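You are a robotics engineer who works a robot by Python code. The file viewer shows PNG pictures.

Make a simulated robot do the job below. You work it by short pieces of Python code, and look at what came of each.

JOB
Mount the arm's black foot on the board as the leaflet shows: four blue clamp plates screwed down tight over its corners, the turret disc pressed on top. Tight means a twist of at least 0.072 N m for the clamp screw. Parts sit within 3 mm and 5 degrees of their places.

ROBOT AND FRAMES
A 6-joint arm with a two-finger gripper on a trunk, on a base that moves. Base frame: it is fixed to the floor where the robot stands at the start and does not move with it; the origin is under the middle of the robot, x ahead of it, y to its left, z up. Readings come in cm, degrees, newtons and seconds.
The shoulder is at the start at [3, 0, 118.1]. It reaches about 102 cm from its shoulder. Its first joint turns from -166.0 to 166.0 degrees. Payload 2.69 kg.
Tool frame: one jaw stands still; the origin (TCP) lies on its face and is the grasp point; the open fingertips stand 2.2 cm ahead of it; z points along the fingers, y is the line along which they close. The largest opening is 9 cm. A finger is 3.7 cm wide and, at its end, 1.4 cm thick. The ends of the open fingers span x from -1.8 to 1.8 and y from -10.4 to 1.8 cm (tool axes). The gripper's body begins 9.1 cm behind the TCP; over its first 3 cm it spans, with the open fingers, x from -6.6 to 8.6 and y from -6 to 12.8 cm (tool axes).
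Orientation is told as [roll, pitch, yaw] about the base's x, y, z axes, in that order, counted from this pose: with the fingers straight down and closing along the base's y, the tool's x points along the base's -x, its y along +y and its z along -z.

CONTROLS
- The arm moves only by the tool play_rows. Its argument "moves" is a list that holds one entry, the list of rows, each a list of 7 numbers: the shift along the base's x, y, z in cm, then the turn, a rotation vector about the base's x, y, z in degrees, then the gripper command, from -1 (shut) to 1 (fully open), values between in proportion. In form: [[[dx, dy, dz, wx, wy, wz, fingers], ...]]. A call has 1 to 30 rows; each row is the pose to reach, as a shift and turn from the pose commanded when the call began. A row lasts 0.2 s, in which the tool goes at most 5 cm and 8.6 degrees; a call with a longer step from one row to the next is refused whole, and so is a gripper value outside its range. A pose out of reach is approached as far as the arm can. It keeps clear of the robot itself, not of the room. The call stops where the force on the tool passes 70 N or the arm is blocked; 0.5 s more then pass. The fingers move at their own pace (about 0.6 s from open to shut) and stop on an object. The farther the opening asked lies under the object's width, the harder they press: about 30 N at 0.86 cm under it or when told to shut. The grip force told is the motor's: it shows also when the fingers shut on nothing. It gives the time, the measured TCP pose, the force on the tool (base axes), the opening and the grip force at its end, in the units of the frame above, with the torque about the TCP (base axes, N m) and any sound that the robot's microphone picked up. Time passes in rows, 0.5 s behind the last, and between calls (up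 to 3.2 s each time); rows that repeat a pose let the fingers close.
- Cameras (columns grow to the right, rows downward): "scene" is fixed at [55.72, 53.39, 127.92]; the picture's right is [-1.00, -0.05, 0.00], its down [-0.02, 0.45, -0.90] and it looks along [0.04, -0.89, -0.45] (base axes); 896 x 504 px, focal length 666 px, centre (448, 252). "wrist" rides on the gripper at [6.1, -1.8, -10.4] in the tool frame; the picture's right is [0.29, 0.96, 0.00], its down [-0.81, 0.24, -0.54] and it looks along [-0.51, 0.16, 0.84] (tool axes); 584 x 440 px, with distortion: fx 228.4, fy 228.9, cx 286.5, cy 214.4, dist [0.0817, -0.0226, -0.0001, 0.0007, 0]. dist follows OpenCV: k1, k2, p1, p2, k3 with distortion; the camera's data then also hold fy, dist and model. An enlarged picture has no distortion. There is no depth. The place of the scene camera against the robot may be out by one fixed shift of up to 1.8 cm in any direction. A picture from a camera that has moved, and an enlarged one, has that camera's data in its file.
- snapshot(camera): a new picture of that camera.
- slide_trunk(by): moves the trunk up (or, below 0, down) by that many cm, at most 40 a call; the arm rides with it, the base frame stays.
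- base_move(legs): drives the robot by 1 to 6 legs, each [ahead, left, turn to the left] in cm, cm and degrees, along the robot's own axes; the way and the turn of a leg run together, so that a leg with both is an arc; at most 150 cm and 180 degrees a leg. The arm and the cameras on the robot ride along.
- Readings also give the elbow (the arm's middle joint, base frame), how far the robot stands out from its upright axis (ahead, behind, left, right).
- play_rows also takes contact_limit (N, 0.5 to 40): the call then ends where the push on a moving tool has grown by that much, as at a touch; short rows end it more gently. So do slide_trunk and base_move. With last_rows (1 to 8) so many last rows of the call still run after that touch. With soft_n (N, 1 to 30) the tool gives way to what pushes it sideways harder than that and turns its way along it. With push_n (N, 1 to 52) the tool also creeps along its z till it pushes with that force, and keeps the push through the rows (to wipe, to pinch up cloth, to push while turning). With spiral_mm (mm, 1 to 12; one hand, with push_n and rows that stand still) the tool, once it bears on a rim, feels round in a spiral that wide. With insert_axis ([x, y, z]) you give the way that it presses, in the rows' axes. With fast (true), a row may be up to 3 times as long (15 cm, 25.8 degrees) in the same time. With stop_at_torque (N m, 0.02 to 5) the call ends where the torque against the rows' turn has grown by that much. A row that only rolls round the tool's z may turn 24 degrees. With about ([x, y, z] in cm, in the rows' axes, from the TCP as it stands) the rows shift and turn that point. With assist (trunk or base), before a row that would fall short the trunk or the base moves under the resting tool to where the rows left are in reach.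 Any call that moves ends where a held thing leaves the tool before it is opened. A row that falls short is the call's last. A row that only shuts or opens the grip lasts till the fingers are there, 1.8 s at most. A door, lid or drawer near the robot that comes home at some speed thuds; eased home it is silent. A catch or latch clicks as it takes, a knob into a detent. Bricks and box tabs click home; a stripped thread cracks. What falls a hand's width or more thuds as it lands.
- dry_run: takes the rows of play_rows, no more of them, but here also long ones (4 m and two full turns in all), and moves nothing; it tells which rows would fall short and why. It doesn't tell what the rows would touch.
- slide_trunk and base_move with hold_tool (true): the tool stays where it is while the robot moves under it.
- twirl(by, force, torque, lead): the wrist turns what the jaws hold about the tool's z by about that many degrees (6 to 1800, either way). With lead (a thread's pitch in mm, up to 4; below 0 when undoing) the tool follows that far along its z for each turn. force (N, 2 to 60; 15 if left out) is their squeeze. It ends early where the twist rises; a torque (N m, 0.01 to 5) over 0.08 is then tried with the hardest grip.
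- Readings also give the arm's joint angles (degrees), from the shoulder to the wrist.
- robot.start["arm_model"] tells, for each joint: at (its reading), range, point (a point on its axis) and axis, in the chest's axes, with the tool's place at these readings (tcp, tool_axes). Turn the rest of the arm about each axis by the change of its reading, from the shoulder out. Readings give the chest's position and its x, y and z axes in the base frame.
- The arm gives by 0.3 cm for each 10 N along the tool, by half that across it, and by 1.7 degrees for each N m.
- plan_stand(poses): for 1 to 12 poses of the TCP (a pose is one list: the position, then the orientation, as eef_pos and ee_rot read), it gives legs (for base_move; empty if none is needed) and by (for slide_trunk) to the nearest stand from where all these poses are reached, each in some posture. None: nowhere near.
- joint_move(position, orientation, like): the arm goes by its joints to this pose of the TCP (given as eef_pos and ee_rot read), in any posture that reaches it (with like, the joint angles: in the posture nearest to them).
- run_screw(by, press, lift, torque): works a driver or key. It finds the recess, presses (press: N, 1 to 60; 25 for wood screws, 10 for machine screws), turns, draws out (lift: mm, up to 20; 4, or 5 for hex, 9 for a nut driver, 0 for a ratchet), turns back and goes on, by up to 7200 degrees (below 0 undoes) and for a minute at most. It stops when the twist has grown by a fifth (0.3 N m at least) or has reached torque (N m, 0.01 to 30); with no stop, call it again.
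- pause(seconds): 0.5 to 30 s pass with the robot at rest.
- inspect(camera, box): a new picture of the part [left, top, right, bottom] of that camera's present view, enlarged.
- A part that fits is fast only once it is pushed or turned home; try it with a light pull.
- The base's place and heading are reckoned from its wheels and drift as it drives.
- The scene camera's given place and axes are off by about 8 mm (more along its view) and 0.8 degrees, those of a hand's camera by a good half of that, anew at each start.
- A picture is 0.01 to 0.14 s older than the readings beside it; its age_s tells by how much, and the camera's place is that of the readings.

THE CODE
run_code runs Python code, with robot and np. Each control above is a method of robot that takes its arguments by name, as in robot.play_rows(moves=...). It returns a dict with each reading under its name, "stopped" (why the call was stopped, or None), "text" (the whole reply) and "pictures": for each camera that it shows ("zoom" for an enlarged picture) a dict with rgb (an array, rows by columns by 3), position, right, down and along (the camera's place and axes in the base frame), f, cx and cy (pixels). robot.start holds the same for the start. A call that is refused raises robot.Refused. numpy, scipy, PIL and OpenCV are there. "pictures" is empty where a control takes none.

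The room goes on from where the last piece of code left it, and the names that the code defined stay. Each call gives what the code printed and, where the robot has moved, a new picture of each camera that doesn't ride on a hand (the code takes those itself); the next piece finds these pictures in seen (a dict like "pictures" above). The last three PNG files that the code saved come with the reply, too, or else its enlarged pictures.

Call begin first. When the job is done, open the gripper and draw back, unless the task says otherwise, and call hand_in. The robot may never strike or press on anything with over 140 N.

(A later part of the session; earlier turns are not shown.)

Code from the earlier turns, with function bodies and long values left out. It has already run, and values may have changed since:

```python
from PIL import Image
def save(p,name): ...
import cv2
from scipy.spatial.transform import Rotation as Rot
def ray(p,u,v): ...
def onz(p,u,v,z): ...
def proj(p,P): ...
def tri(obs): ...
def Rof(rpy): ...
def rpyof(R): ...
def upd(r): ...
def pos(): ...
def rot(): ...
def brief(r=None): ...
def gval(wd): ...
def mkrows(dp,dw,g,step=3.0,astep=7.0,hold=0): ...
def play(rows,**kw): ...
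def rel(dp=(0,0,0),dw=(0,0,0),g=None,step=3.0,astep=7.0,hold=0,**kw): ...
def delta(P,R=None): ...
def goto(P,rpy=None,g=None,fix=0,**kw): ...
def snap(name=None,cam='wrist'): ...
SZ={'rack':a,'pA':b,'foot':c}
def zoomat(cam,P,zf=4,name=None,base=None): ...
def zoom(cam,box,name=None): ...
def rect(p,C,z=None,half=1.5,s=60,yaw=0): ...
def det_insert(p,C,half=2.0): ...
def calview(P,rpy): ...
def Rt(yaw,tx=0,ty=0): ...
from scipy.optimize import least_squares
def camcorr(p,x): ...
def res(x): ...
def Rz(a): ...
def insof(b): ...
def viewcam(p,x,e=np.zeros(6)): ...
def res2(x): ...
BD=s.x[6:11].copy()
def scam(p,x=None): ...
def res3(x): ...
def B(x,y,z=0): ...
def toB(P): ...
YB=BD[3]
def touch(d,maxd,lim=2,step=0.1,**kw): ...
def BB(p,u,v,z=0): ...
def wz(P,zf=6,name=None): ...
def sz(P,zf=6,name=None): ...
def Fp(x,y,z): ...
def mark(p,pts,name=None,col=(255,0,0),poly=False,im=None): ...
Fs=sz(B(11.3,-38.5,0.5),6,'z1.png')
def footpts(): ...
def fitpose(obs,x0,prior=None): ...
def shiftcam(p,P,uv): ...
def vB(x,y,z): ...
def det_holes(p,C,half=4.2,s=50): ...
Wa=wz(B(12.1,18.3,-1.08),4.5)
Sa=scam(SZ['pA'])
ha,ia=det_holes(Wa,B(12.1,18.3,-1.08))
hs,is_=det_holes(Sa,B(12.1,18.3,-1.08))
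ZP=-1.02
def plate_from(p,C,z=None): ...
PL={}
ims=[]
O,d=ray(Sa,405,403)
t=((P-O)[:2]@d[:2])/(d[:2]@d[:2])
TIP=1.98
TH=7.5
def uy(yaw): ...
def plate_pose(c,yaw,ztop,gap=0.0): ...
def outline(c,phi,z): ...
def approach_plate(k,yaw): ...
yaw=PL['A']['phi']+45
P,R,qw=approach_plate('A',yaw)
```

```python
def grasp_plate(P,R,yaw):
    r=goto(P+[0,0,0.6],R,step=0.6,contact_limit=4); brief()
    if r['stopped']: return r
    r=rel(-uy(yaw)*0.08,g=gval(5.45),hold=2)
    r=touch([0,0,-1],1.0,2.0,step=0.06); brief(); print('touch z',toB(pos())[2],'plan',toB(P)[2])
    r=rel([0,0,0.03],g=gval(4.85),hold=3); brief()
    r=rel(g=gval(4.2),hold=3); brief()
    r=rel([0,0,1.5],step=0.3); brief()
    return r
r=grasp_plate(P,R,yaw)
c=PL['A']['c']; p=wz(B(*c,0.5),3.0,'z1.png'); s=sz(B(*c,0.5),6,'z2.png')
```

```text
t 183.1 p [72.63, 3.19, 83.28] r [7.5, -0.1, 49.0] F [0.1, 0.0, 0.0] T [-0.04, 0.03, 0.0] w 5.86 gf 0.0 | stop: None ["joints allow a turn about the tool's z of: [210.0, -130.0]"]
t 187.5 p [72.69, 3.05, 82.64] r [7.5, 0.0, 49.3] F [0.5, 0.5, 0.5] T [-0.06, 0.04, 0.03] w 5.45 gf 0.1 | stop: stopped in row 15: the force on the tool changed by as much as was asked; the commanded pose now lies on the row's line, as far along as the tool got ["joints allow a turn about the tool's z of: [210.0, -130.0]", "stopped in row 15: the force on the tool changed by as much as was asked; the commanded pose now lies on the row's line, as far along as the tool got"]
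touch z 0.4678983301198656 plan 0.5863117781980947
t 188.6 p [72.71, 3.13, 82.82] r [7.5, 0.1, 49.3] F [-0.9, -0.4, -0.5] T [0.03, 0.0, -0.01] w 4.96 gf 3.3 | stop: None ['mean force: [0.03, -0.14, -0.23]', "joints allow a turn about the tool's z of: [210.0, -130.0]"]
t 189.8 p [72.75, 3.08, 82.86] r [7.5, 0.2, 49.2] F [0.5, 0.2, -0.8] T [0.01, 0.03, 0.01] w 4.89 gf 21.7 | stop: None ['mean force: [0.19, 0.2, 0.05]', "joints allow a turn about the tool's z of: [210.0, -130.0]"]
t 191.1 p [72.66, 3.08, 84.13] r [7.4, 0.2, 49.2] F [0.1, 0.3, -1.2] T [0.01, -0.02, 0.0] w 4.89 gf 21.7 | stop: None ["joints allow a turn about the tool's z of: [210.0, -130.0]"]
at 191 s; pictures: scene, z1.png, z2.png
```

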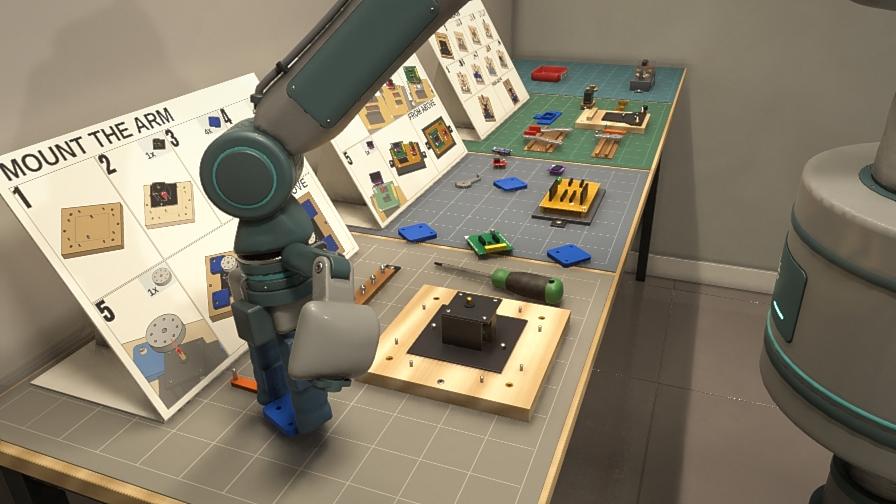

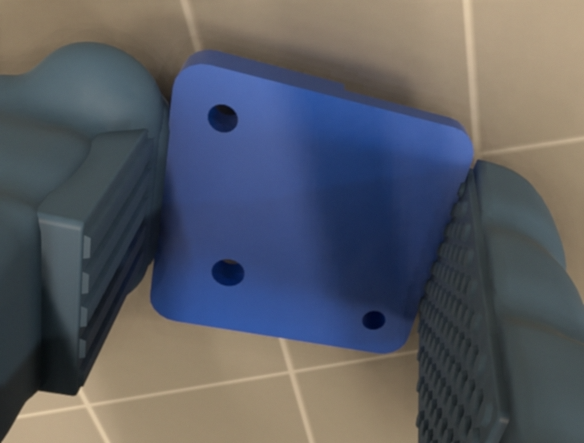

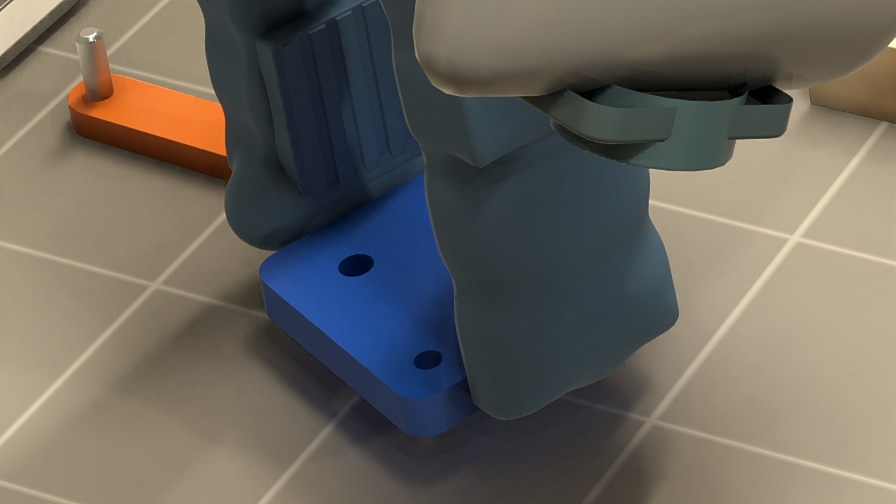

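```python
def hover_plate(sx,sy,yaw,h=1.3):
    P,R=plate_pose((5.8*sx,5.8*sy),yaw,0.8+h,0.0)
    r=rel([0,0,BD[2]+10.5-pos()[2]],step=2)
    if r['stopped']: brief(); return
    r=goto([P[0],P[1],BD[2]+10.5],R,step=3,astep=6)
    if r['stopped']: brief(); return
    r=goto(P+[0,0,1.0],R,step=2); r=goto(P,R,step=0.5,hold=2); brief()
    return P,R
def look_plate(sx,sy,zt,names=('z1.png','z2.png')):
    C=B(5.8*sx,5.8*sy,zt)
    p=wz(C,3.0); s=sz(C,6)
    hw,iw=det_holes(p,C); hs,is_=det_holes(s,C)
    print('wrist',[(BB(p,*uv,zt)[:2],round(d,2)) for uv,d in hw]); print('scene',[(BB(s,*uv,zt)[:2],round(d,2)) for uv,d in hs])
    tg=[B(7*sx,7*sy,zt),B(7.5*sx,4.1*sy,zt),B(4.1*sx,7.5*sy,zt)]
    mark(p,tg,names[0]); mark(s,tg,names[1])
    return p,s,hw,hs
P,R=hover_plate(1,1,90)
p,s,hw,hs=look_plate(1,1,2.1)
pr=wz(B(4.5,0,0.88),6); mark(pr,[B(4.5,0,0.88)],'z3.png')
```

```text
t 196.0 p [62.36, -7.7, 85.84] r [7.6, 0.1, 72.1] F [0.0, 0.1, -0.2] T [0.0, 0.01, 0.01] w 4.89 gf 21.9 | stop: None ['mean force: [-0.34, 0.01, -0.17]', "joints allow a turn about the tool's z of: [240.0, -100.0]"]
wrist [(array([3.967, 7.581]), 0.47), (array([6.877, 7.047]), 0.62), (array([7.365, 4.145]), 0.52)]
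scene [(array([4.043, 7.418]), 0.46), (array([6.94, 6.92]), 0.6), (array([7.43, 4.01]), 0.49)]
at 196 s; pictures: scene, z1.png, z2.png, z3.png
```

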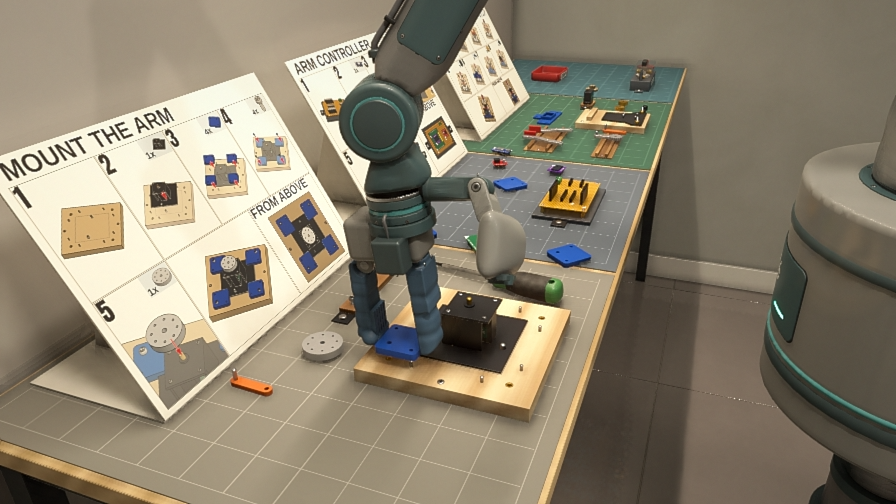

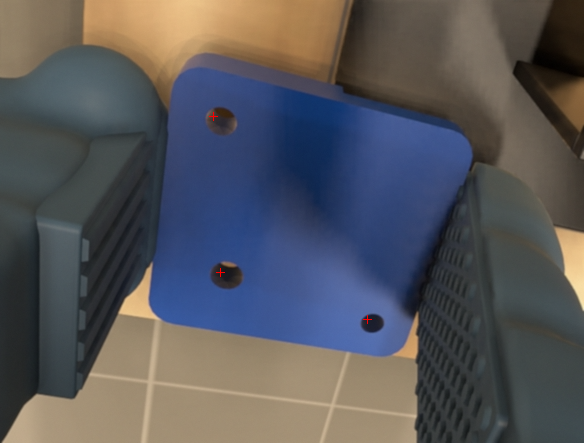

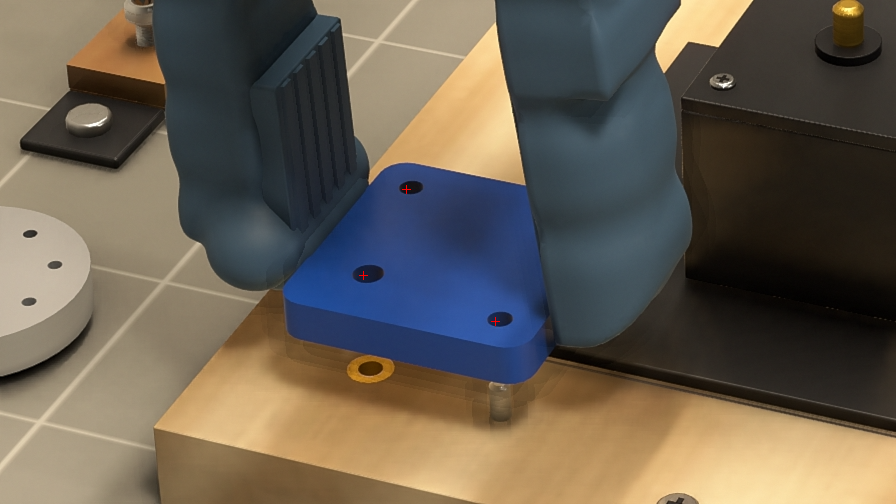

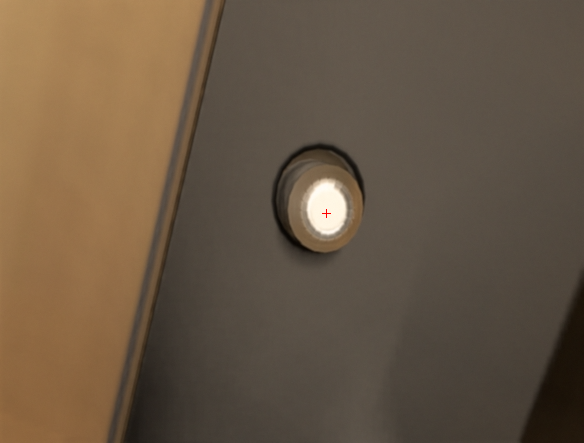

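```python
def fit_plate(sx,sy,zt,p,s,hw,hs):
    M=np.array([[1.2*sx,1.2*sy,0],[1.7*sx,-1.7*sy,0],[-1.7*sx,1.7*sy,0]]); c=np.array([5.8*sx,5.8*sy,zt])
    obs=[]
    for cam,hh,w_ in ((p,hw,1),(s,hs,0)):
        for uv,d in hh:
            e=[np.linalg.norm(BB(cam,*uv,zt)-(c+m)) for m in M]; k=int(np.argmin(e))
            if e[k]<1.0: obs.append((cam,M[k],uv,w_))
    def f(x):
        R=Rot.from_euler('xyz',x[3:6],degrees=True).as_matrix(); o=[]
        for cam,m,uv,w_ in obs:
            o+=list((proj(cam,B(*(c+x[:3]+R@m+w_*x[6:9])))[0]-uv)/(1.0 if w_ else 0.5))
        return np.r_[o,x[6:9]/0.05,x[2]/0.12,x[3:5]/3]
    q=least_squares(f,np.zeros(9)); print('fit dxyz',q.x[:3],'rpy',q.x[3:6],'wrist shift',q.x[6:],'n',len(obs),'rms',round(np.std(q.fun),2))
    return q.x
def correct_plate(sx,sy,zt,x,znew,tilt=False):
    C=B(5.8*sx+x[0],5.8*sy+x[1],zt+x[2])
    dw=vB(-x[3]*tilt,-x[4]*tilt,-x[5] if abs(x[5])>0.25 else 0)
    Rw=Rot.from_rotvec(dw,degrees=True).as_matrix()
    dp=B(5.8*sx,5.8*sy,znew)+Rw@(pos()-C)-pos()
    return rel(dp,dw,step=0.3,hold=2)
x=fit_plate(1,1,2.1,p,s,hw,hs)
r=correct_plate(1,1,2.1,x,1.75); brief()
p,s,hw,hs=look_plate(1,1,1.75); x=fit_plate(1,1,1.75,p,s,hw,hs)
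```

```text
fit dxyz [-0.11   0.014  0.076] rpy [-0.122  0.274 -0.247] wrist shift [-0.018  0.009 -0.012] n 6 rms 0.23
t 196.9 p [62.43, -7.71, 85.5] r [7.6, 0.1, 72.1] F [-0.7, 0.3, -0.2] T [0.02, -0.01, -0.01] w 4.89 gf 21.0 | stop: None ['mean force: [0.1, -0.19, 0.08]', "joints allow a turn about the tool's z of: [240.0, -100.0]"]
wrist [(array([4.048, 7.673]), 0.47), (array([6.968, 7.148]), 0.61), (array([7.465, 4.225]), 0.52)]
scene [(array([4.089, 7.392]), 0.46), (array([6.985, 6.896]), 0.6), (array([7.471, 3.987]), 0.49)]
fit dxyz [-0.09   0.039  0.113] rpy [-0.038  0.264 -0.248] wrist shift [0.054 0.042 0.003] n 6 rms 0.38
at 197 s; pictures: scene, z1.png, z2.png
```

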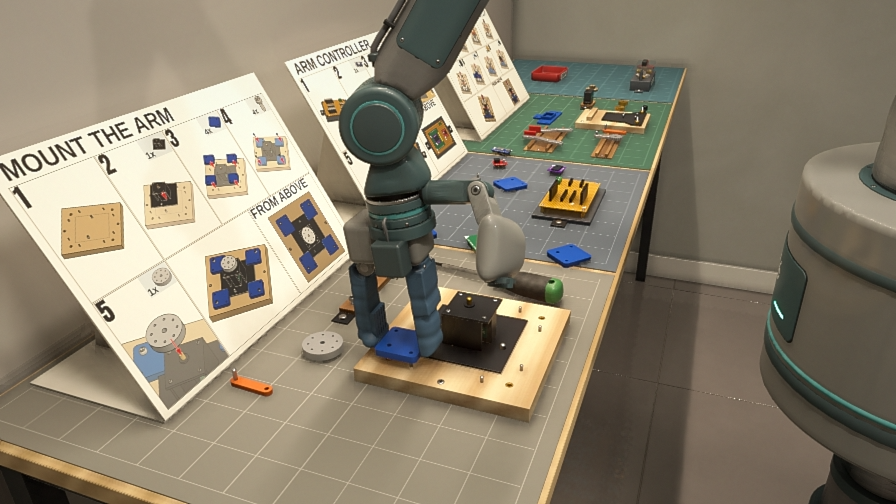

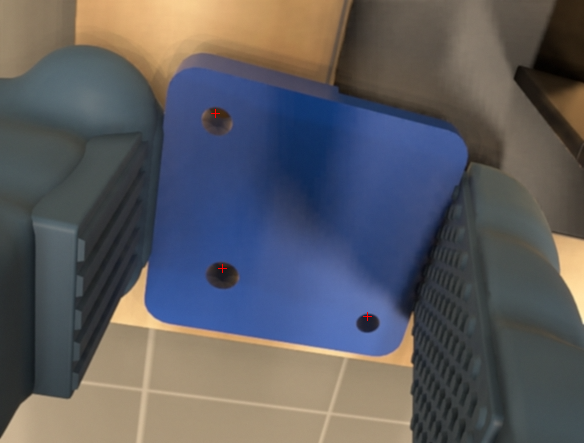

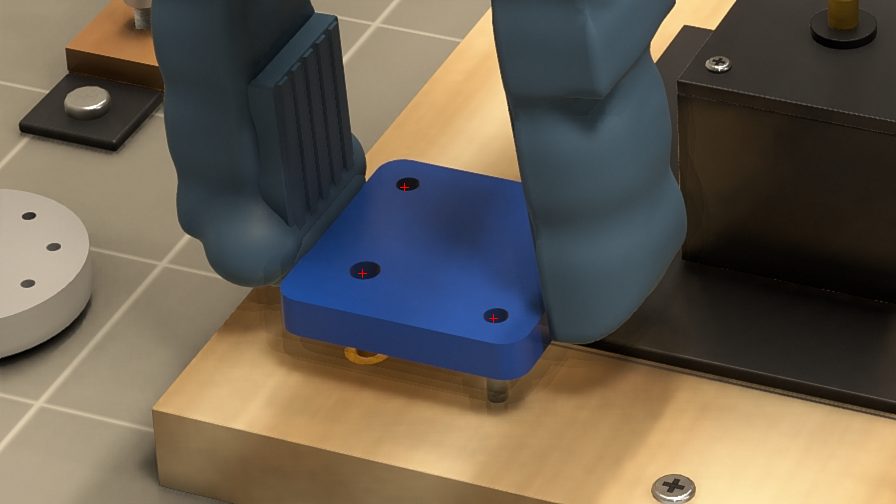

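```python
r=correct_plate(1,1,1.75,x,1.7); brief()
p,s,hw,hs=look_plate(1,1,1.7); x=fit_plate(1,1,1.7,p,s,hw,hs)
```

```text
t 197.6 p [62.56, -7.87, 85.24] r [7.6, 0.1, 72.1] F [0.2, 0.0, -1.3] T [0.0, 0.0, 0.0] w 4.89 gf 22.0 | stop: None ['mean force: [0.11, 0.28, 0.06]', "joints allow a turn about the tool's z of: [240.0, -100.0]"]
wrist [(array([4.221, 7.471]), 0.46), (array([7.089, 6.951]), 0.6), (array([7.572, 4.08 ]), 0.51)]
scene [(array([4.075, 7.55 ]), 0.46), (array([6.962, 7.053]), 0.6), (array([7.446, 4.154]), 0.49)]
fit dxyz [ 0.005 -0.028 -0.06 ] rpy [-0.082  0.248 -0.278] wrist shift [ 0.078  0.038 -0.009] n 6 rms 0.45
at 198 s; pictures: scene, z1.png, z2.png
```

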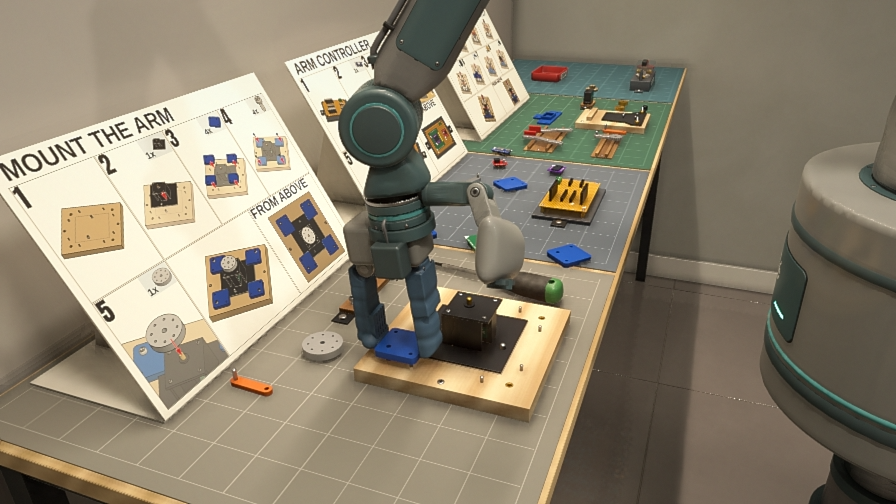

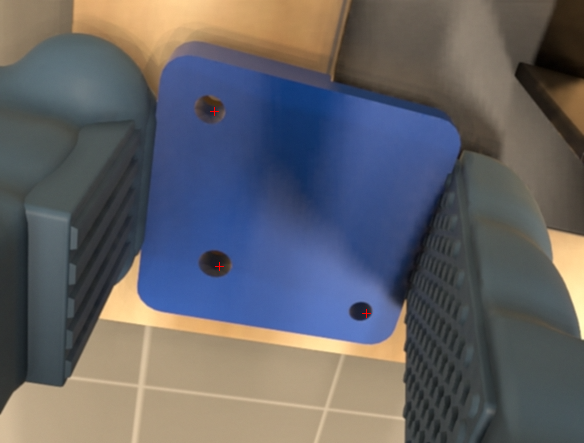

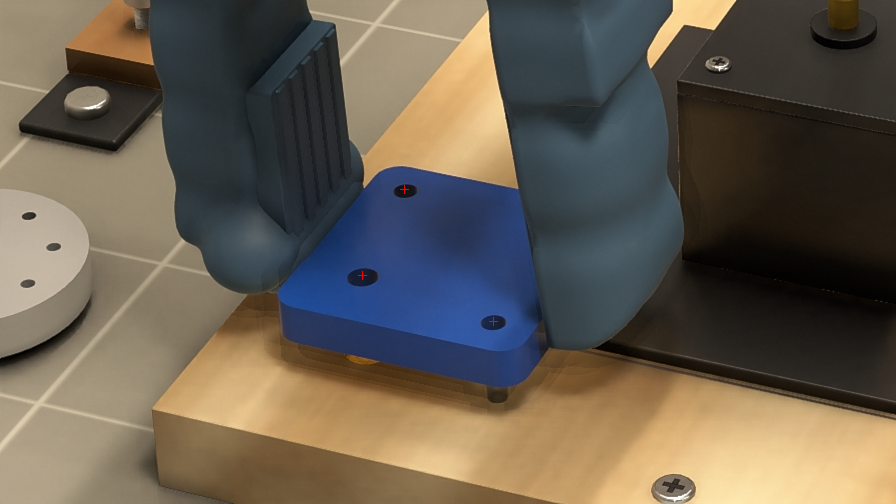

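```python
z0=pos()[2]
r=touch([0,0,-1],1.1,4,step=0.07); brief(); print('went',z0-pos()[2])
p,s,hw,hs=look_plate(1,1,0.8); x=fit_plate(1,1,0.8,p,s,hw,hs)
```

```text
t 201.2 p [62.58, -7.71, 84.5] r [7.5, 0.1, 72.1] F [-1.7, -1.3, 0.2] T [-0.06, -0.01, -0.01] w 4.89 gf 21.9 | stop: stopped in row 15: the force on the tool changed by as much as was asked; the commanded pose now lies on the row's line, as far along as the tool got ["joints allow a turn about the tool's z of: [240.0, -100.0]", "stopped in row 15: the force on the tool changed by as much as was asked; the commanded pose now lies on the row's line, as far along as the tool got"]
went 0.7399999999999949
wrist [(array([4.179, 7.521]), 0.49), (array([7.077, 7.012]), 0.61), (array([7.566, 4.117]), 0.5)]
scene [(array([4.14 , 7.506]), 0.48), (array([7.042, 6.991]), 0.6), (array([7.522, 4.097]), 0.51)]
fit dxyz [ 0.037 -0.001 -0.001] rpy [ 0.119 -0.084 -0.232] wrist shift [ 0.033  0.019 -0.002] n 6 rms 0.21
at 201 s; pictures: scene, z1.png, z2.png
```

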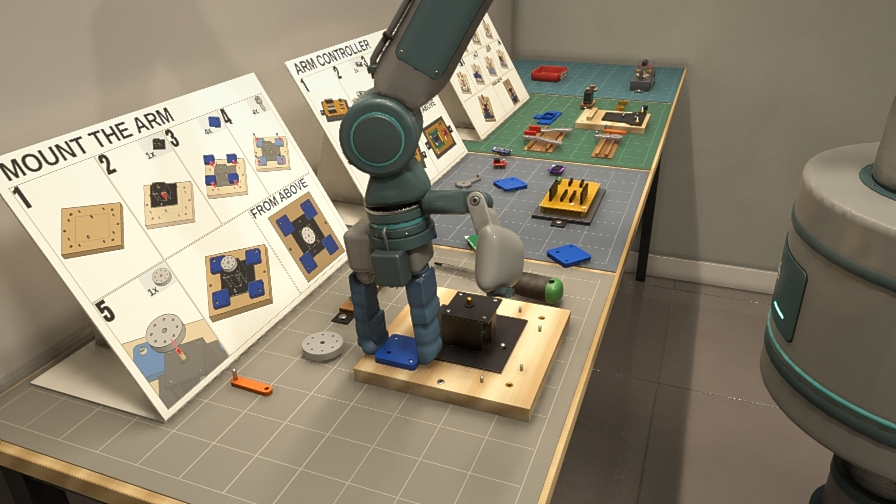

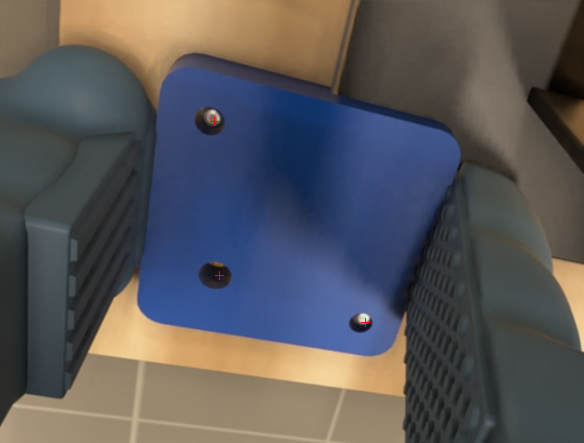

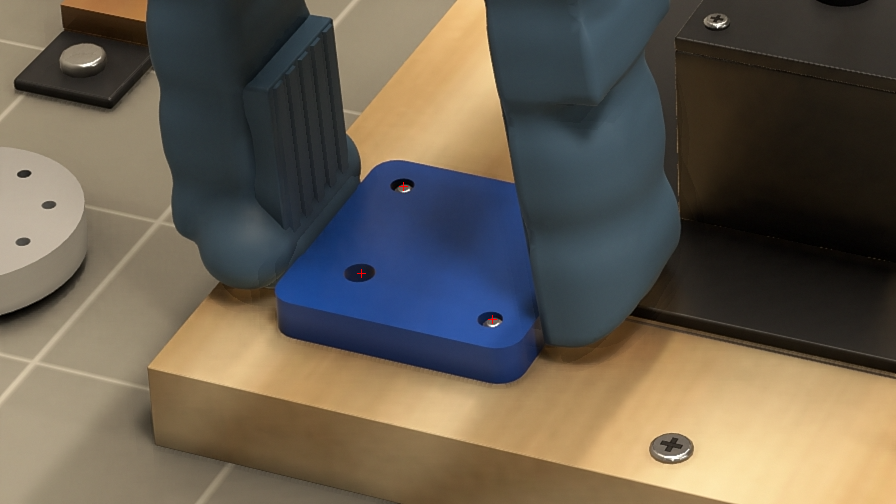

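```python
def release_plate(yaw):
    r=rel([0,0,0.06],g=gval(5.7),hold=3); brief()
    r=rel(uy(yaw)*0.2+[0,0,0.15]); r=rel([0,0,2],step=0.7); r=rel([0,0,BD[2]+10.5-pos()[2]],step=2.5); brief()
release_plate(90)
print('gear',BB(Fs,334,133,-1.3),'lever end',BB(Fs,421,100,-1.3),BB(Fs,439,98,-1.3))
yaw=PL['C']['phi']+45
P,R,qw=approach_plate('C',yaw)
s=sz(B(5.8,5.8,0.8),6,'z3.png'); print(plate_from(s,B(5.8,5.8,0.8))[0])
```

```text
t 202.3 p [62.61, -7.72, 84.54] r [7.5, 0.2, 72.1] F [-1.1, 0.6, 0.4] T [0.04, 0.02, 0.0] w 5.66 gf 0.1 | stop: None ['mean force: [-1.12, 0.68, -0.14]', "joints allow a turn about the tool's z of: [240.0, -100.0]"]
t 204.9 p [62.41, -7.86, 92.59] r [7.4, 0.3, 72.1] F [-0.8, 0.1, 0.0] T [0.0, -0.02, 0.02] w 5.66 gf 0.0 | stop: None ["joints allow a turn about the tool's z of: [240.0, -100.0]"]
gear [ 19.243 -50.969  -1.3  ] lever end [ 17.59  -54.719  -1.3  ] [ 17.095 -55.083  -1.3  ]
t 210.3 p [42.11, -34.48, 85.09] r [7.3, -0.2, 30.6] F [0.4, 0.2, -0.1] T [-0.04, 0.0, 0.01] w 5.93 gf 0.1 | stop: None ["joints allow a turn about the tool's z of: [240.0, -100.0]"]
wrist {'c': array([ -6.082, -27.611]), 'phi': np.float64(3.9905088767998795), 'D': array([2.924, 2.928, 4.787])}
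scene None
{'c': array([5.823, 5.829]), 'phi': np.float64(45.02674320146858), 'D': array([2.935, 2.946, 4.806])}
at 210 s; pictures: scene, z1.png, z2.png, z3.png
```

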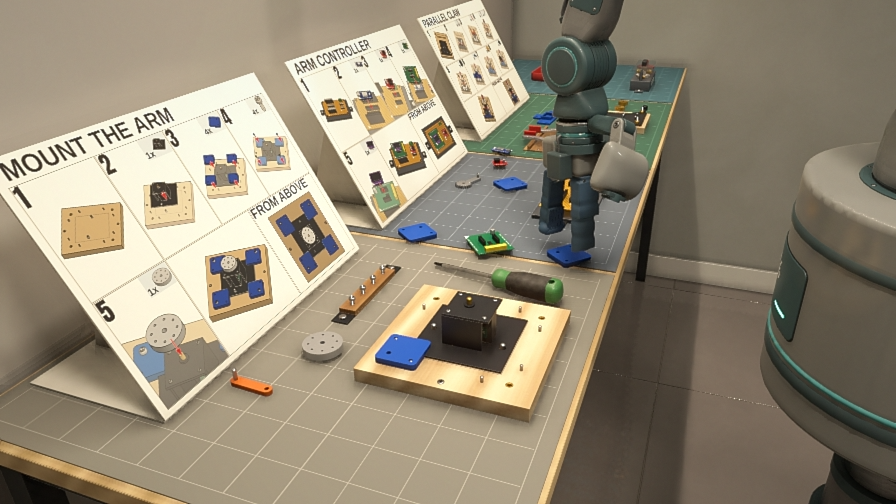

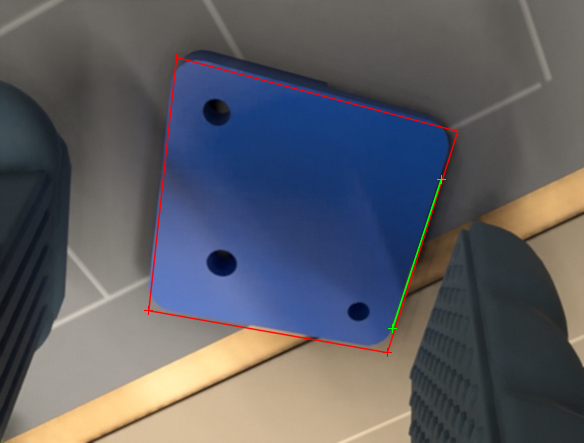

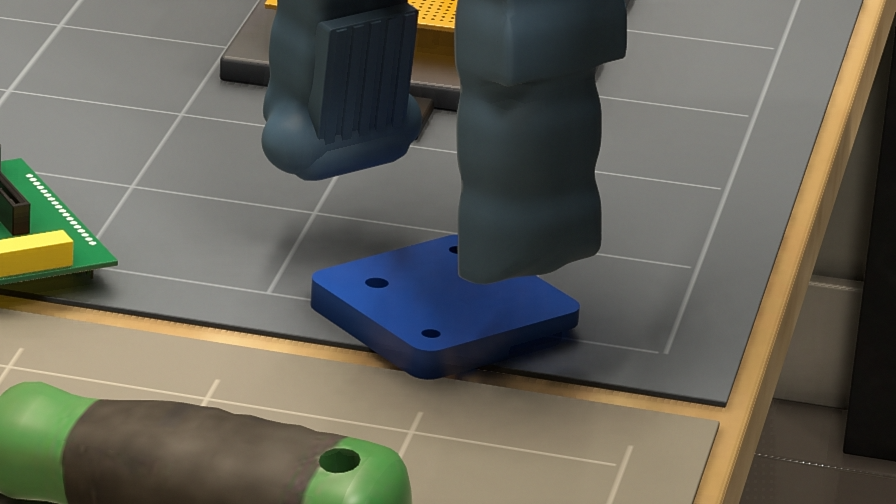

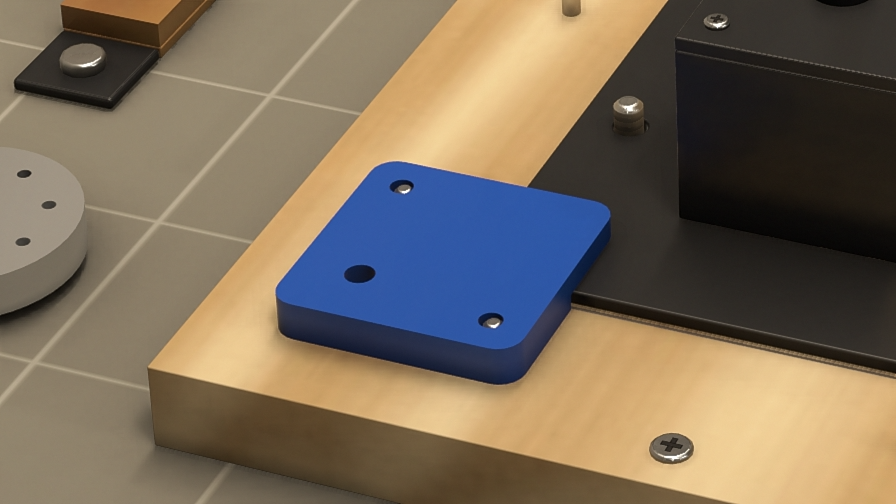

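```python
r=grasp_plate(P+uy(yaw)*0.04,R,yaw)
if 4.6<r['grip_width']<5.1 and r['grip_force']>10:
    P,R=hover_plate(-1,-1,-90)
    p,s,hw,hs=look_plate(-1,-1,2.1); x=fit_plate(-1,-1,2.1,p,s,hw,hs)
```

```text
t 211.6 p [41.61, -34.16, 83.3] r [7.6, -0.1, 31.3] F [-0.6, 0.1, -0.1] T [0.01, -0.05, -0.01] w 5.93 gf 0.0 | stop: None ["joints allow a turn about the tool's z of: [240.0, -100.0]"]
t 215.9 p [41.69, -34.34, 82.69] r [7.5, 0.0, 31.4] F [0.8, 0.9, 1.0] T [-0.01, -0.02, 0.01] w 5.46 gf 0.1 | stop: stopped in row 14: the force on the tool changed by as much as was asked; the commanded pose now lies on the row's line, as far along as the tool got ["joints allow a turn about the tool's z of: [250.0, -90.0]", "stopped in row 14: the force on the tool changed by as much as was asked; the commanded pose now lies on the row's line, as far along as the tool got"]
touch z 0.5178983301198627 plan 0.5863117781980947
t 217.0 p [41.81, -34.32, 82.74] r [7.7, 0.0, 31.5] F [-0.7, 0.1, -0.3] T [-0.03, -0.04, -0.03] w 4.92 gf 3.0 | stop: None ['mean force: [-0.02, -0.08, -0.15]', "joints allow a turn about the tool's z of: [250.0, -90.0]"]
t 218.2 p [41.83, -34.3, 82.7] r [7.8, 0.1, 31.5] F [0.3, 0.0, -0.3] T [-0.02, 0.02, -0.01] w 4.87 gf 21.8 | stop: None ['mean force: [-0.17, 0.09, 0.41]', "joints allow a turn about the tool's z of: [250.0, -90.0]"]
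t 219.7 p [41.78, -34.23, 84.25] r [7.8, 0.1, 31.5] F [-0.1, -0.7, -0.2] T [-0.04, 0.02, 0.02] w 4.87 gf 21.4 | stop: None ["joints allow a turn about the tool's z of: [240.0, -100.0]"]
t 229.0 p [52.36, -16.53, 85.89] r [7.8, -0.2, -108.0] F [0.5, 0.2, -0.9] T [0.03, -0.01, 0.01] w 4.87 gf 21.4 | stop: None ['mean force: [-0.27, -0.28, -0.22]', "joints allow a turn about the tool's z of: [50.0, -310.0]"]
wrist [(array([-7.404, -4.123]), 0.5), (array([-6.925, -7.062]), 0.66)]
scene [(array([-7.345, -4.312]), 0.48), (array([-6.867, -7.234]), 0.6), (array([-3.968, -7.763]), 0.49)]
fit dxyz [ 0.094 -0.013  0.139] rpy [-0.112  0.055 -0.565] wrist shift [-0.006  0.023 -0.013] n 5 rms 0.32
at 229 s; pictures: scene, z1.png, z2.png
```

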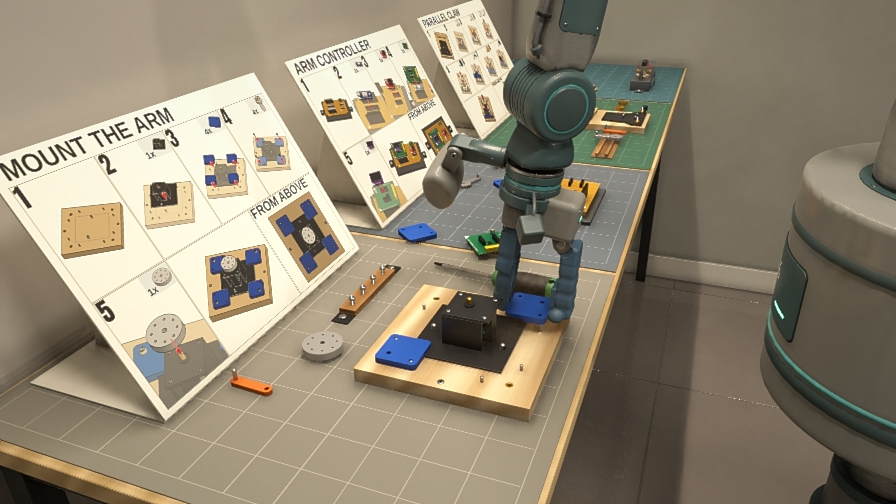

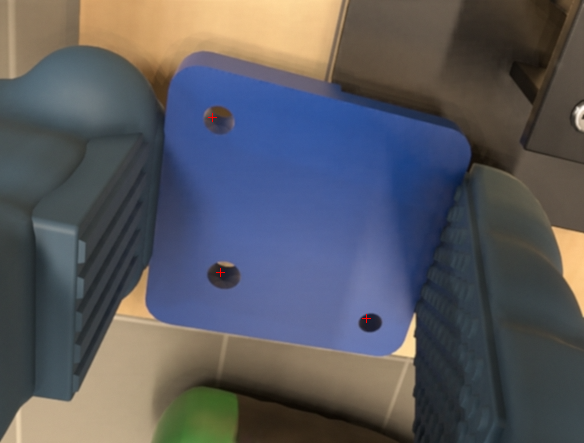

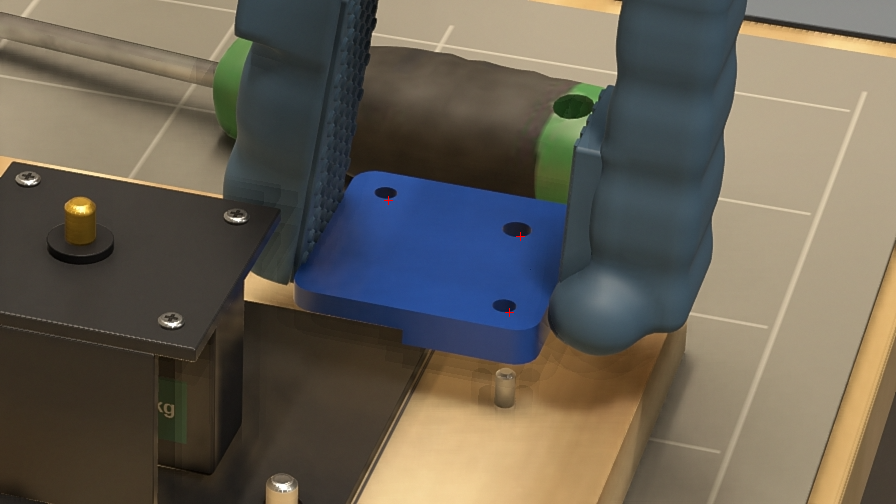

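```python
def seat_plate(sx,sy,x,zt=2.1):
    for zn in (1.85,1.75,1.68,1.66):
        r=correct_plate(sx,sy,zt,x,zn); zt=zn
        p,s,hw,hs=look_plate(sx,sy,zt); x=fit_plate(sx,sy,zt,p,s,hw,hs)
        if zn<1.8 and np.hypot(x[0],x[1])<0.045 and abs(x[5])<0.6: break
    if np.hypot(x[0],x[1])>0.08: print('not aligned'); return
    z0=pos()[2]
    r=touch([0,0,-1],1.15,4,step=0.07); brief(); print('went',z0-pos()[2])
    p,s,hw,hs=look_plate(sx,sy,0.8); x=fit_plate(sx,sy,0.8,p,s,hw,hs)
    return x
x=seat_plate(-1,-1,x)
```

```text
wrist [(array([-7.534, -4.179]), 0.49), (array([-7.033, -7.081]), 0.65), (array([-4.144, -7.564]), 0.56)]
scene [(array([-7.493, -4.171]), 0.48), (array([-6.99 , -7.083]), 0.61), (array([-4.099, -7.574]), 0.49)]
fit dxyz [ 0.01  -0.082 -0.006] rpy [-0.181  0.224 -0.043] wrist shift [-0.044 -0.003 -0.01 ] n 6 rms 0.26
wrist [(array([-7.594, -4.033]), 0.49), (array([-7.096, -6.933]), 0.64), (array([-4.223, -7.418]), 0.56)]
scene [(array([-7.548, -4.154]), 0.48), (array([-7.042, -7.064]), 0.6), (array([-4.148, -7.553]), 0.49)]
fit dxyz [-0.064  0.033  0.053] rpy [-0.132  0.278 -0.059] wrist shift [-0.036  0.034 -0.057] n 6 rms 0.47
wrist [(array([-7.413, -4.242]), 0.49), (array([-6.921, -7.13 ]), 0.64), (array([-4.058, -7.616]), 0.56)]
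scene [(array([-7.445, -4.184]), 0.48), (array([-6.939, -7.093]), 0.61), (array([-4.047, -7.586]), 0.49)]
fit dxyz [ 0.082 -0.187 -0.063] rpy [-0.211  0.166 -0.023] wrist shift [-0.004  0.006 -0.023] n 6 rms 0.25
wrist [(array([-7.606, -4.047]), 0.49), (array([-7.106, -6.974]), 0.65)]
scene [(array([-7.536, -4.09 ]), 0.48), (array([-7.034, -7.006]), 0.6), (array([-4.137, -7.499]), 0.49)]
fit dxyz [-0.053  0.088  0.052] rpy [-0.208  0.201 -0.055] wrist shift [-0.05  -0.011  0.011] n 5 rms 0.3
not aligned
at 233 s; pictures: scene, z1.png, z2.png
```

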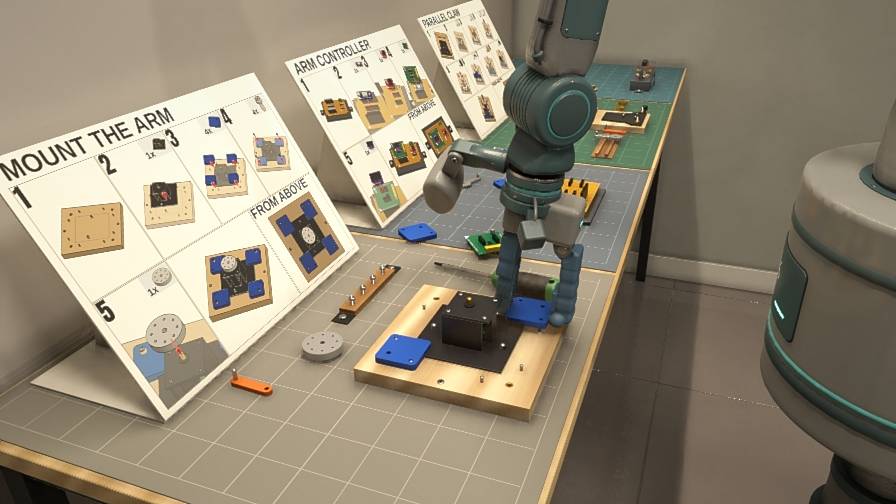

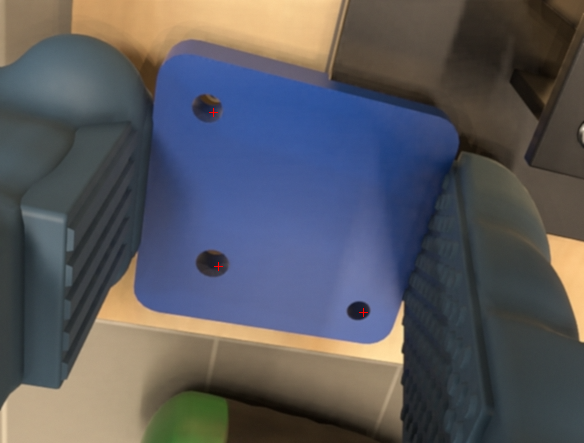

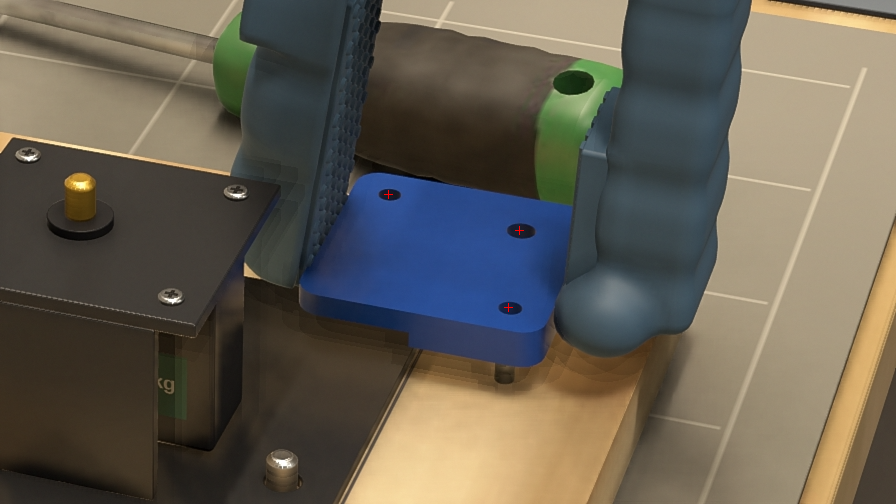

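```python
r=rel(vB(0.035,-0.055,0),hold=1)
z0=pos()[2]
r=touch([0,0,-1],1.15,4,step=0.07); brief(); print('went',z0-pos()[2])
p,s,hw,hs=look_plate(-1,-1,0.8); x=fit_plate(-1,-1,0.8,p,s,hw,hs)
```

```text
t 236.5 p [52.17, -16.46, 84.47] r [7.7, -0.2, -107.6] F [1.8, -0.7, 1.2] T [0.01, 0.0, 0.01] w 4.83 gf 21.9 | stop: stopped in row 15: the force on the tool changed by as much as was asked; the commanded pose now lies on the row's line, as far along as the tool got ["joints allow a turn about the tool's z of: [40.0, -330.0]", "stopped in row 15: the force on the tool changed by as much as was asked; the commanded pose now lies on the row's line, as far along as the tool got"]
went 0.7900000000000063
wrist [(array([-7.534, -4.156]), 0.49), (array([-7.037, -7.055]), 0.63), (array([-4.155, -7.526]), 0.57)]
scene [(array([-7.528, -4.129]), 0.49), (array([-7.025, -7.043]), 0.6), (array([-4.131, -7.52 ]), 0.5)]
fit dxyz [-0.016 -0.069 -0.028] rpy [-0.259  0.372  0.004] wrist shift [-0.021 -0.    -0.013] n 6 rms 0.19
at 236 s; pictures: scene, z1.png, z2.png
```

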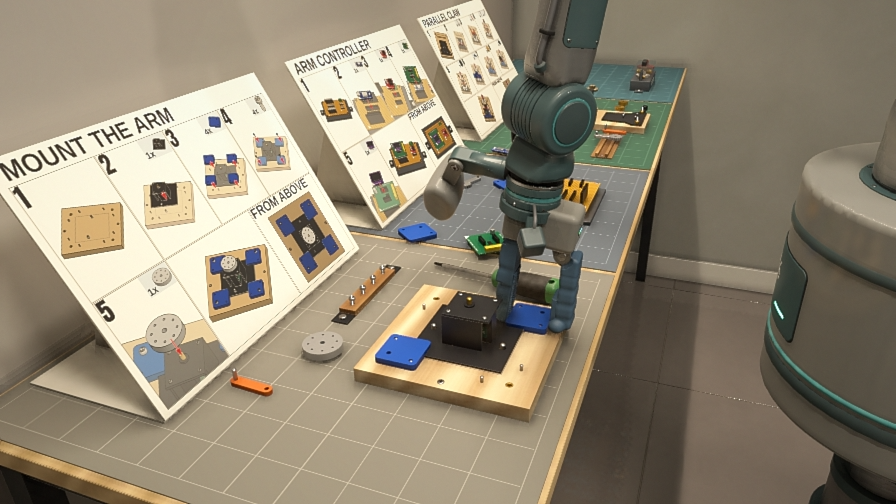

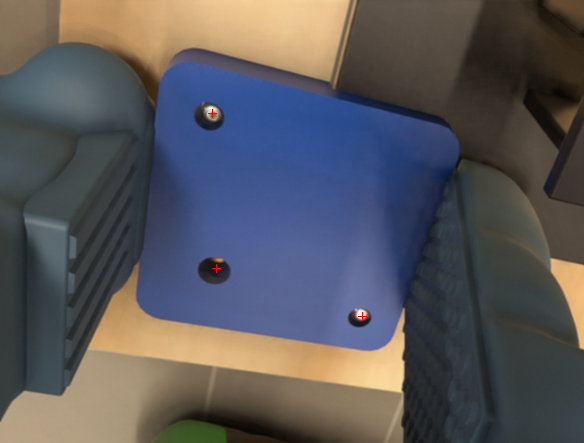

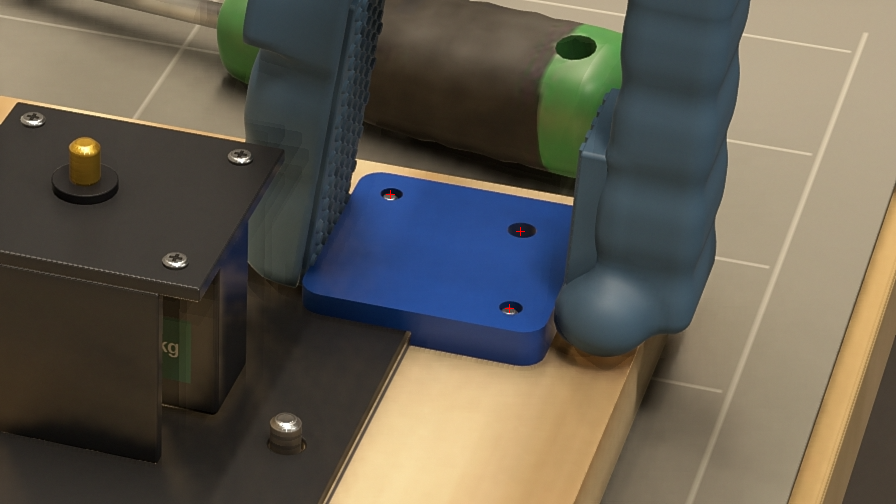

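```python
release_plate(-90)
yaw=PL['B']['phi']+135
r=goto(B(4,-15,11),Rt(YB+yaw,-TH)); brief()
P,R,qw=approach_plate('B',yaw)
s=sz(B(-5.8,-5.8,0.8),6,'z3.png'); print(plate_from(s,B(-5.8,-5.8,0.8))[0])
```

```text
t 237.7 p [52.3, -16.25, 84.61] r [7.6, -0.1, -107.6] F [-0.1, -0.3, 0.1] T [0.02, 0.01, 0.0] w 5.66 gf 0.0 | stop: None ['mean force: [0.73, -0.08, -0.02]', "joints allow a turn about the tool's z of: [40.0, -330.0]"]
t 240.9 p [52.38, -16.42, 92.72] r [7.6, -0.1, -107.6] F [-0.2, -0.4, -0.4] T [-0.01, -0.01, -0.01] w 5.66 gf 0.1 | stop: None ["joints allow a turn about the tool's z of: [60.0, -280.0]"]
t 245.3 p [56.61, -27.62, 93.0] r [7.7, 0.0, 32.2] F [0.0, 0.2, -0.2] T [0.02, 0.02, 0.01] w 5.66 gf 0.1 | stop: None ["joints allow a turn about the tool's z of: [230.0, -110.0]"]
t 249.5 p [65.55, -41.8, 84.94] r [7.2, -0.1, 31.9] F [-0.5, -0.5, 0.6] T [0.02, -0.04, -0.01] w 5.91 gf 0.0 | stop: None ["joints allow a turn about the tool's z of: [230.0, -110.0]"]
wrist {'c': array([ 18.651, -27.424]), 'phi': np.float64(-85.28651739396311), 'D': array([2.931, 2.937, 4.799])}
scene None
{'c': array([-5.836, -5.761]), 'phi': np.float64(-134.94974923848835), 'D': array([2.94 , 2.943, 4.8  ])}
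at 250 s; pictures: scene, z1.png, z2.png, z3.png
```

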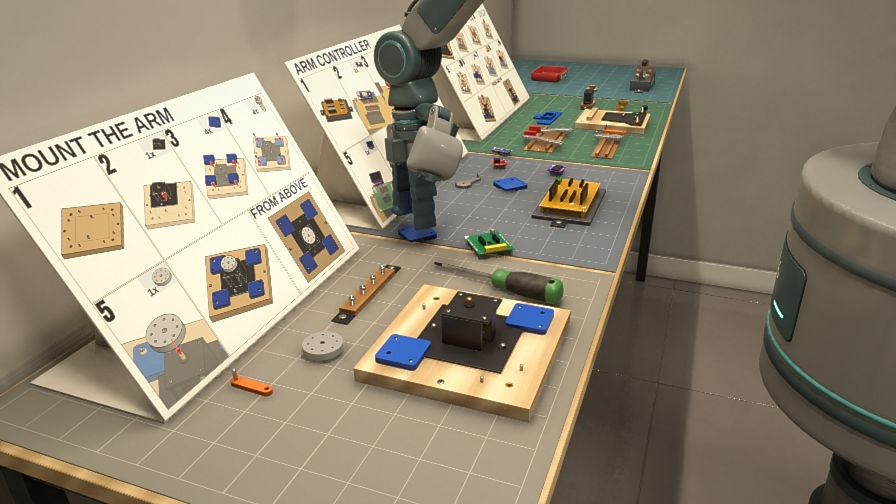

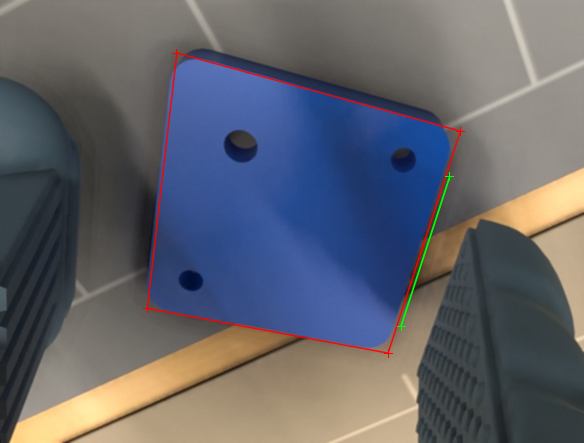

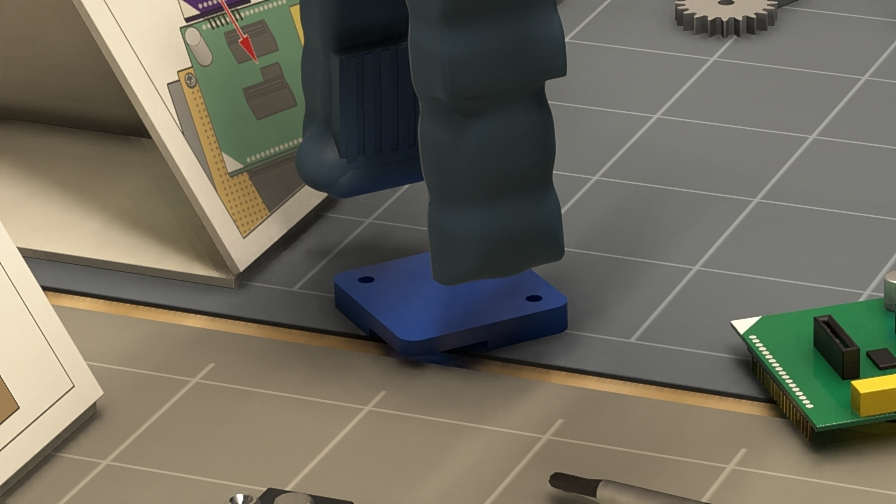

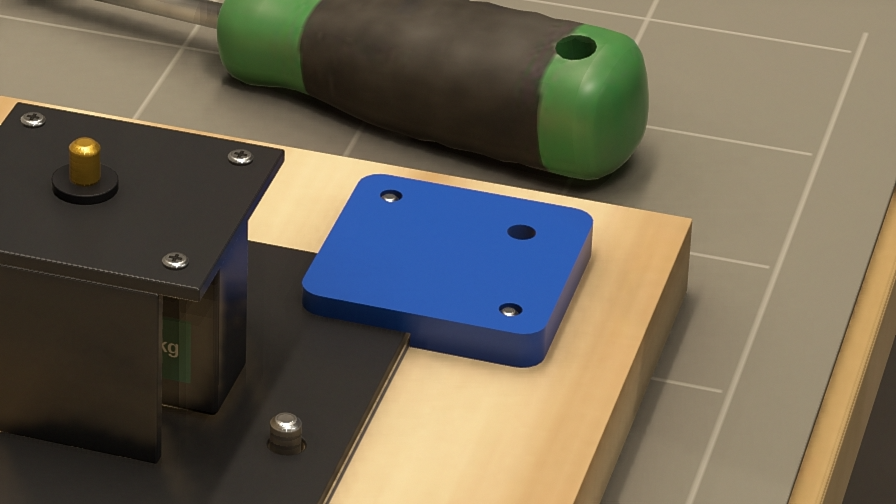

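```python
r=grasp_plate(P,R,yaw)
if 4.6<r['grip_width']<5.1 and r['grip_force']>10:
    P,R=hover_plate(1,-1,90,1.2)
    p,s,hw,hs=look_plate(1,-1,2.0); x=fit_plate(1,-1,2.0,p,s,hw,hs)
```

```text
t 250.7 p [65.55, -41.86, 83.36] r [7.4, -0.2, 31.4] F [-0.3, -0.7, 0.2] T [-0.01, 0.02, 0.04] w 5.91 gf 0.0 | stop: None ["joints allow a turn about the tool's z of: [230.0, -110.0]"]
t 255.2 p [65.35, -41.99, 82.68] r [7.4, -0.1, 31.4] F [0.4, -0.3, 1.2] T [-0.03, -0.05, 0.03] w 5.44 gf 0.3 | stop: stopped in row 15: the force on the tool changed by as much as was asked; the commanded pose now lies on the row's line, as far along as the tool got ["joints allow a turn about the tool's z of: [230.0, -110.0]", "stopped in row 15: the force on the tool changed by as much as was asked; the commanded pose now lies on the row's line, as far along as the tool got"]
touch z 0.5078983301198718 plan 0.5863117781980947
t 256.4 p [65.33, -41.99, 82.72] r [7.5, -0.1, 31.4] F [0.5, 0.5, 0.1] T [0.03, 0.0, -0.02] w 4.97 gf 3.2 | stop: None ['mean force: [-0.05, 0.14, -0.41]', "joints allow a turn about the tool's z of: [230.0, -110.0]"]
t 257.8 p [65.38, -41.95, 82.69] r [7.5, -0.1, 31.4] F [-0.7, -0.5, -0.5] T [-0.04, 0.01, 0.0] w 4.9 gf 22.3 | stop: None ['mean force: [-0.13, 0.15, 0.17]', "joints allow a turn about the tool's z of: [230.0, -110.0]"]
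t 259.1 p [65.55, -42.04, 84.13] r [7.6, 0.0, 31.4] F [-0.1, 0.0, -0.6] T [0.04, -0.04, -0.03] w 4.9 gf 22.1 | stop: None ["joints allow a turn about the tool's z of: [230.0, -110.0]"]
t 265.8 p [58.92, -18.64, 85.76] r [7.8, 0.2, 72.0] F [0.3, -0.4, -1.0] T [0.0, -0.01, 0.0] w 4.9 gf 21.8 | stop: None ['mean force: [-0.27, -0.06, -0.16]', "joints allow a turn about the tool's z of: [250.0, -90.0]"]
wrist [(array([ 3.902, -7.385]), 0.51), (array([ 6.825, -6.89 ]), 0.64), (array([ 7.328, -3.972]), 0.48)]
scene [(array([ 6.98, -7.16]), 0.61), (array([ 7.474, -4.231]), 0.46)]
fit dxyz [-0.112  0.064  0.127] rpy [-0.286 -0.109 -0.055] wrist shift [-0.06  -0.    -0.018] n 5 rms 0.44
at 266 s; pictures: scene, z1.png, z2.png
```

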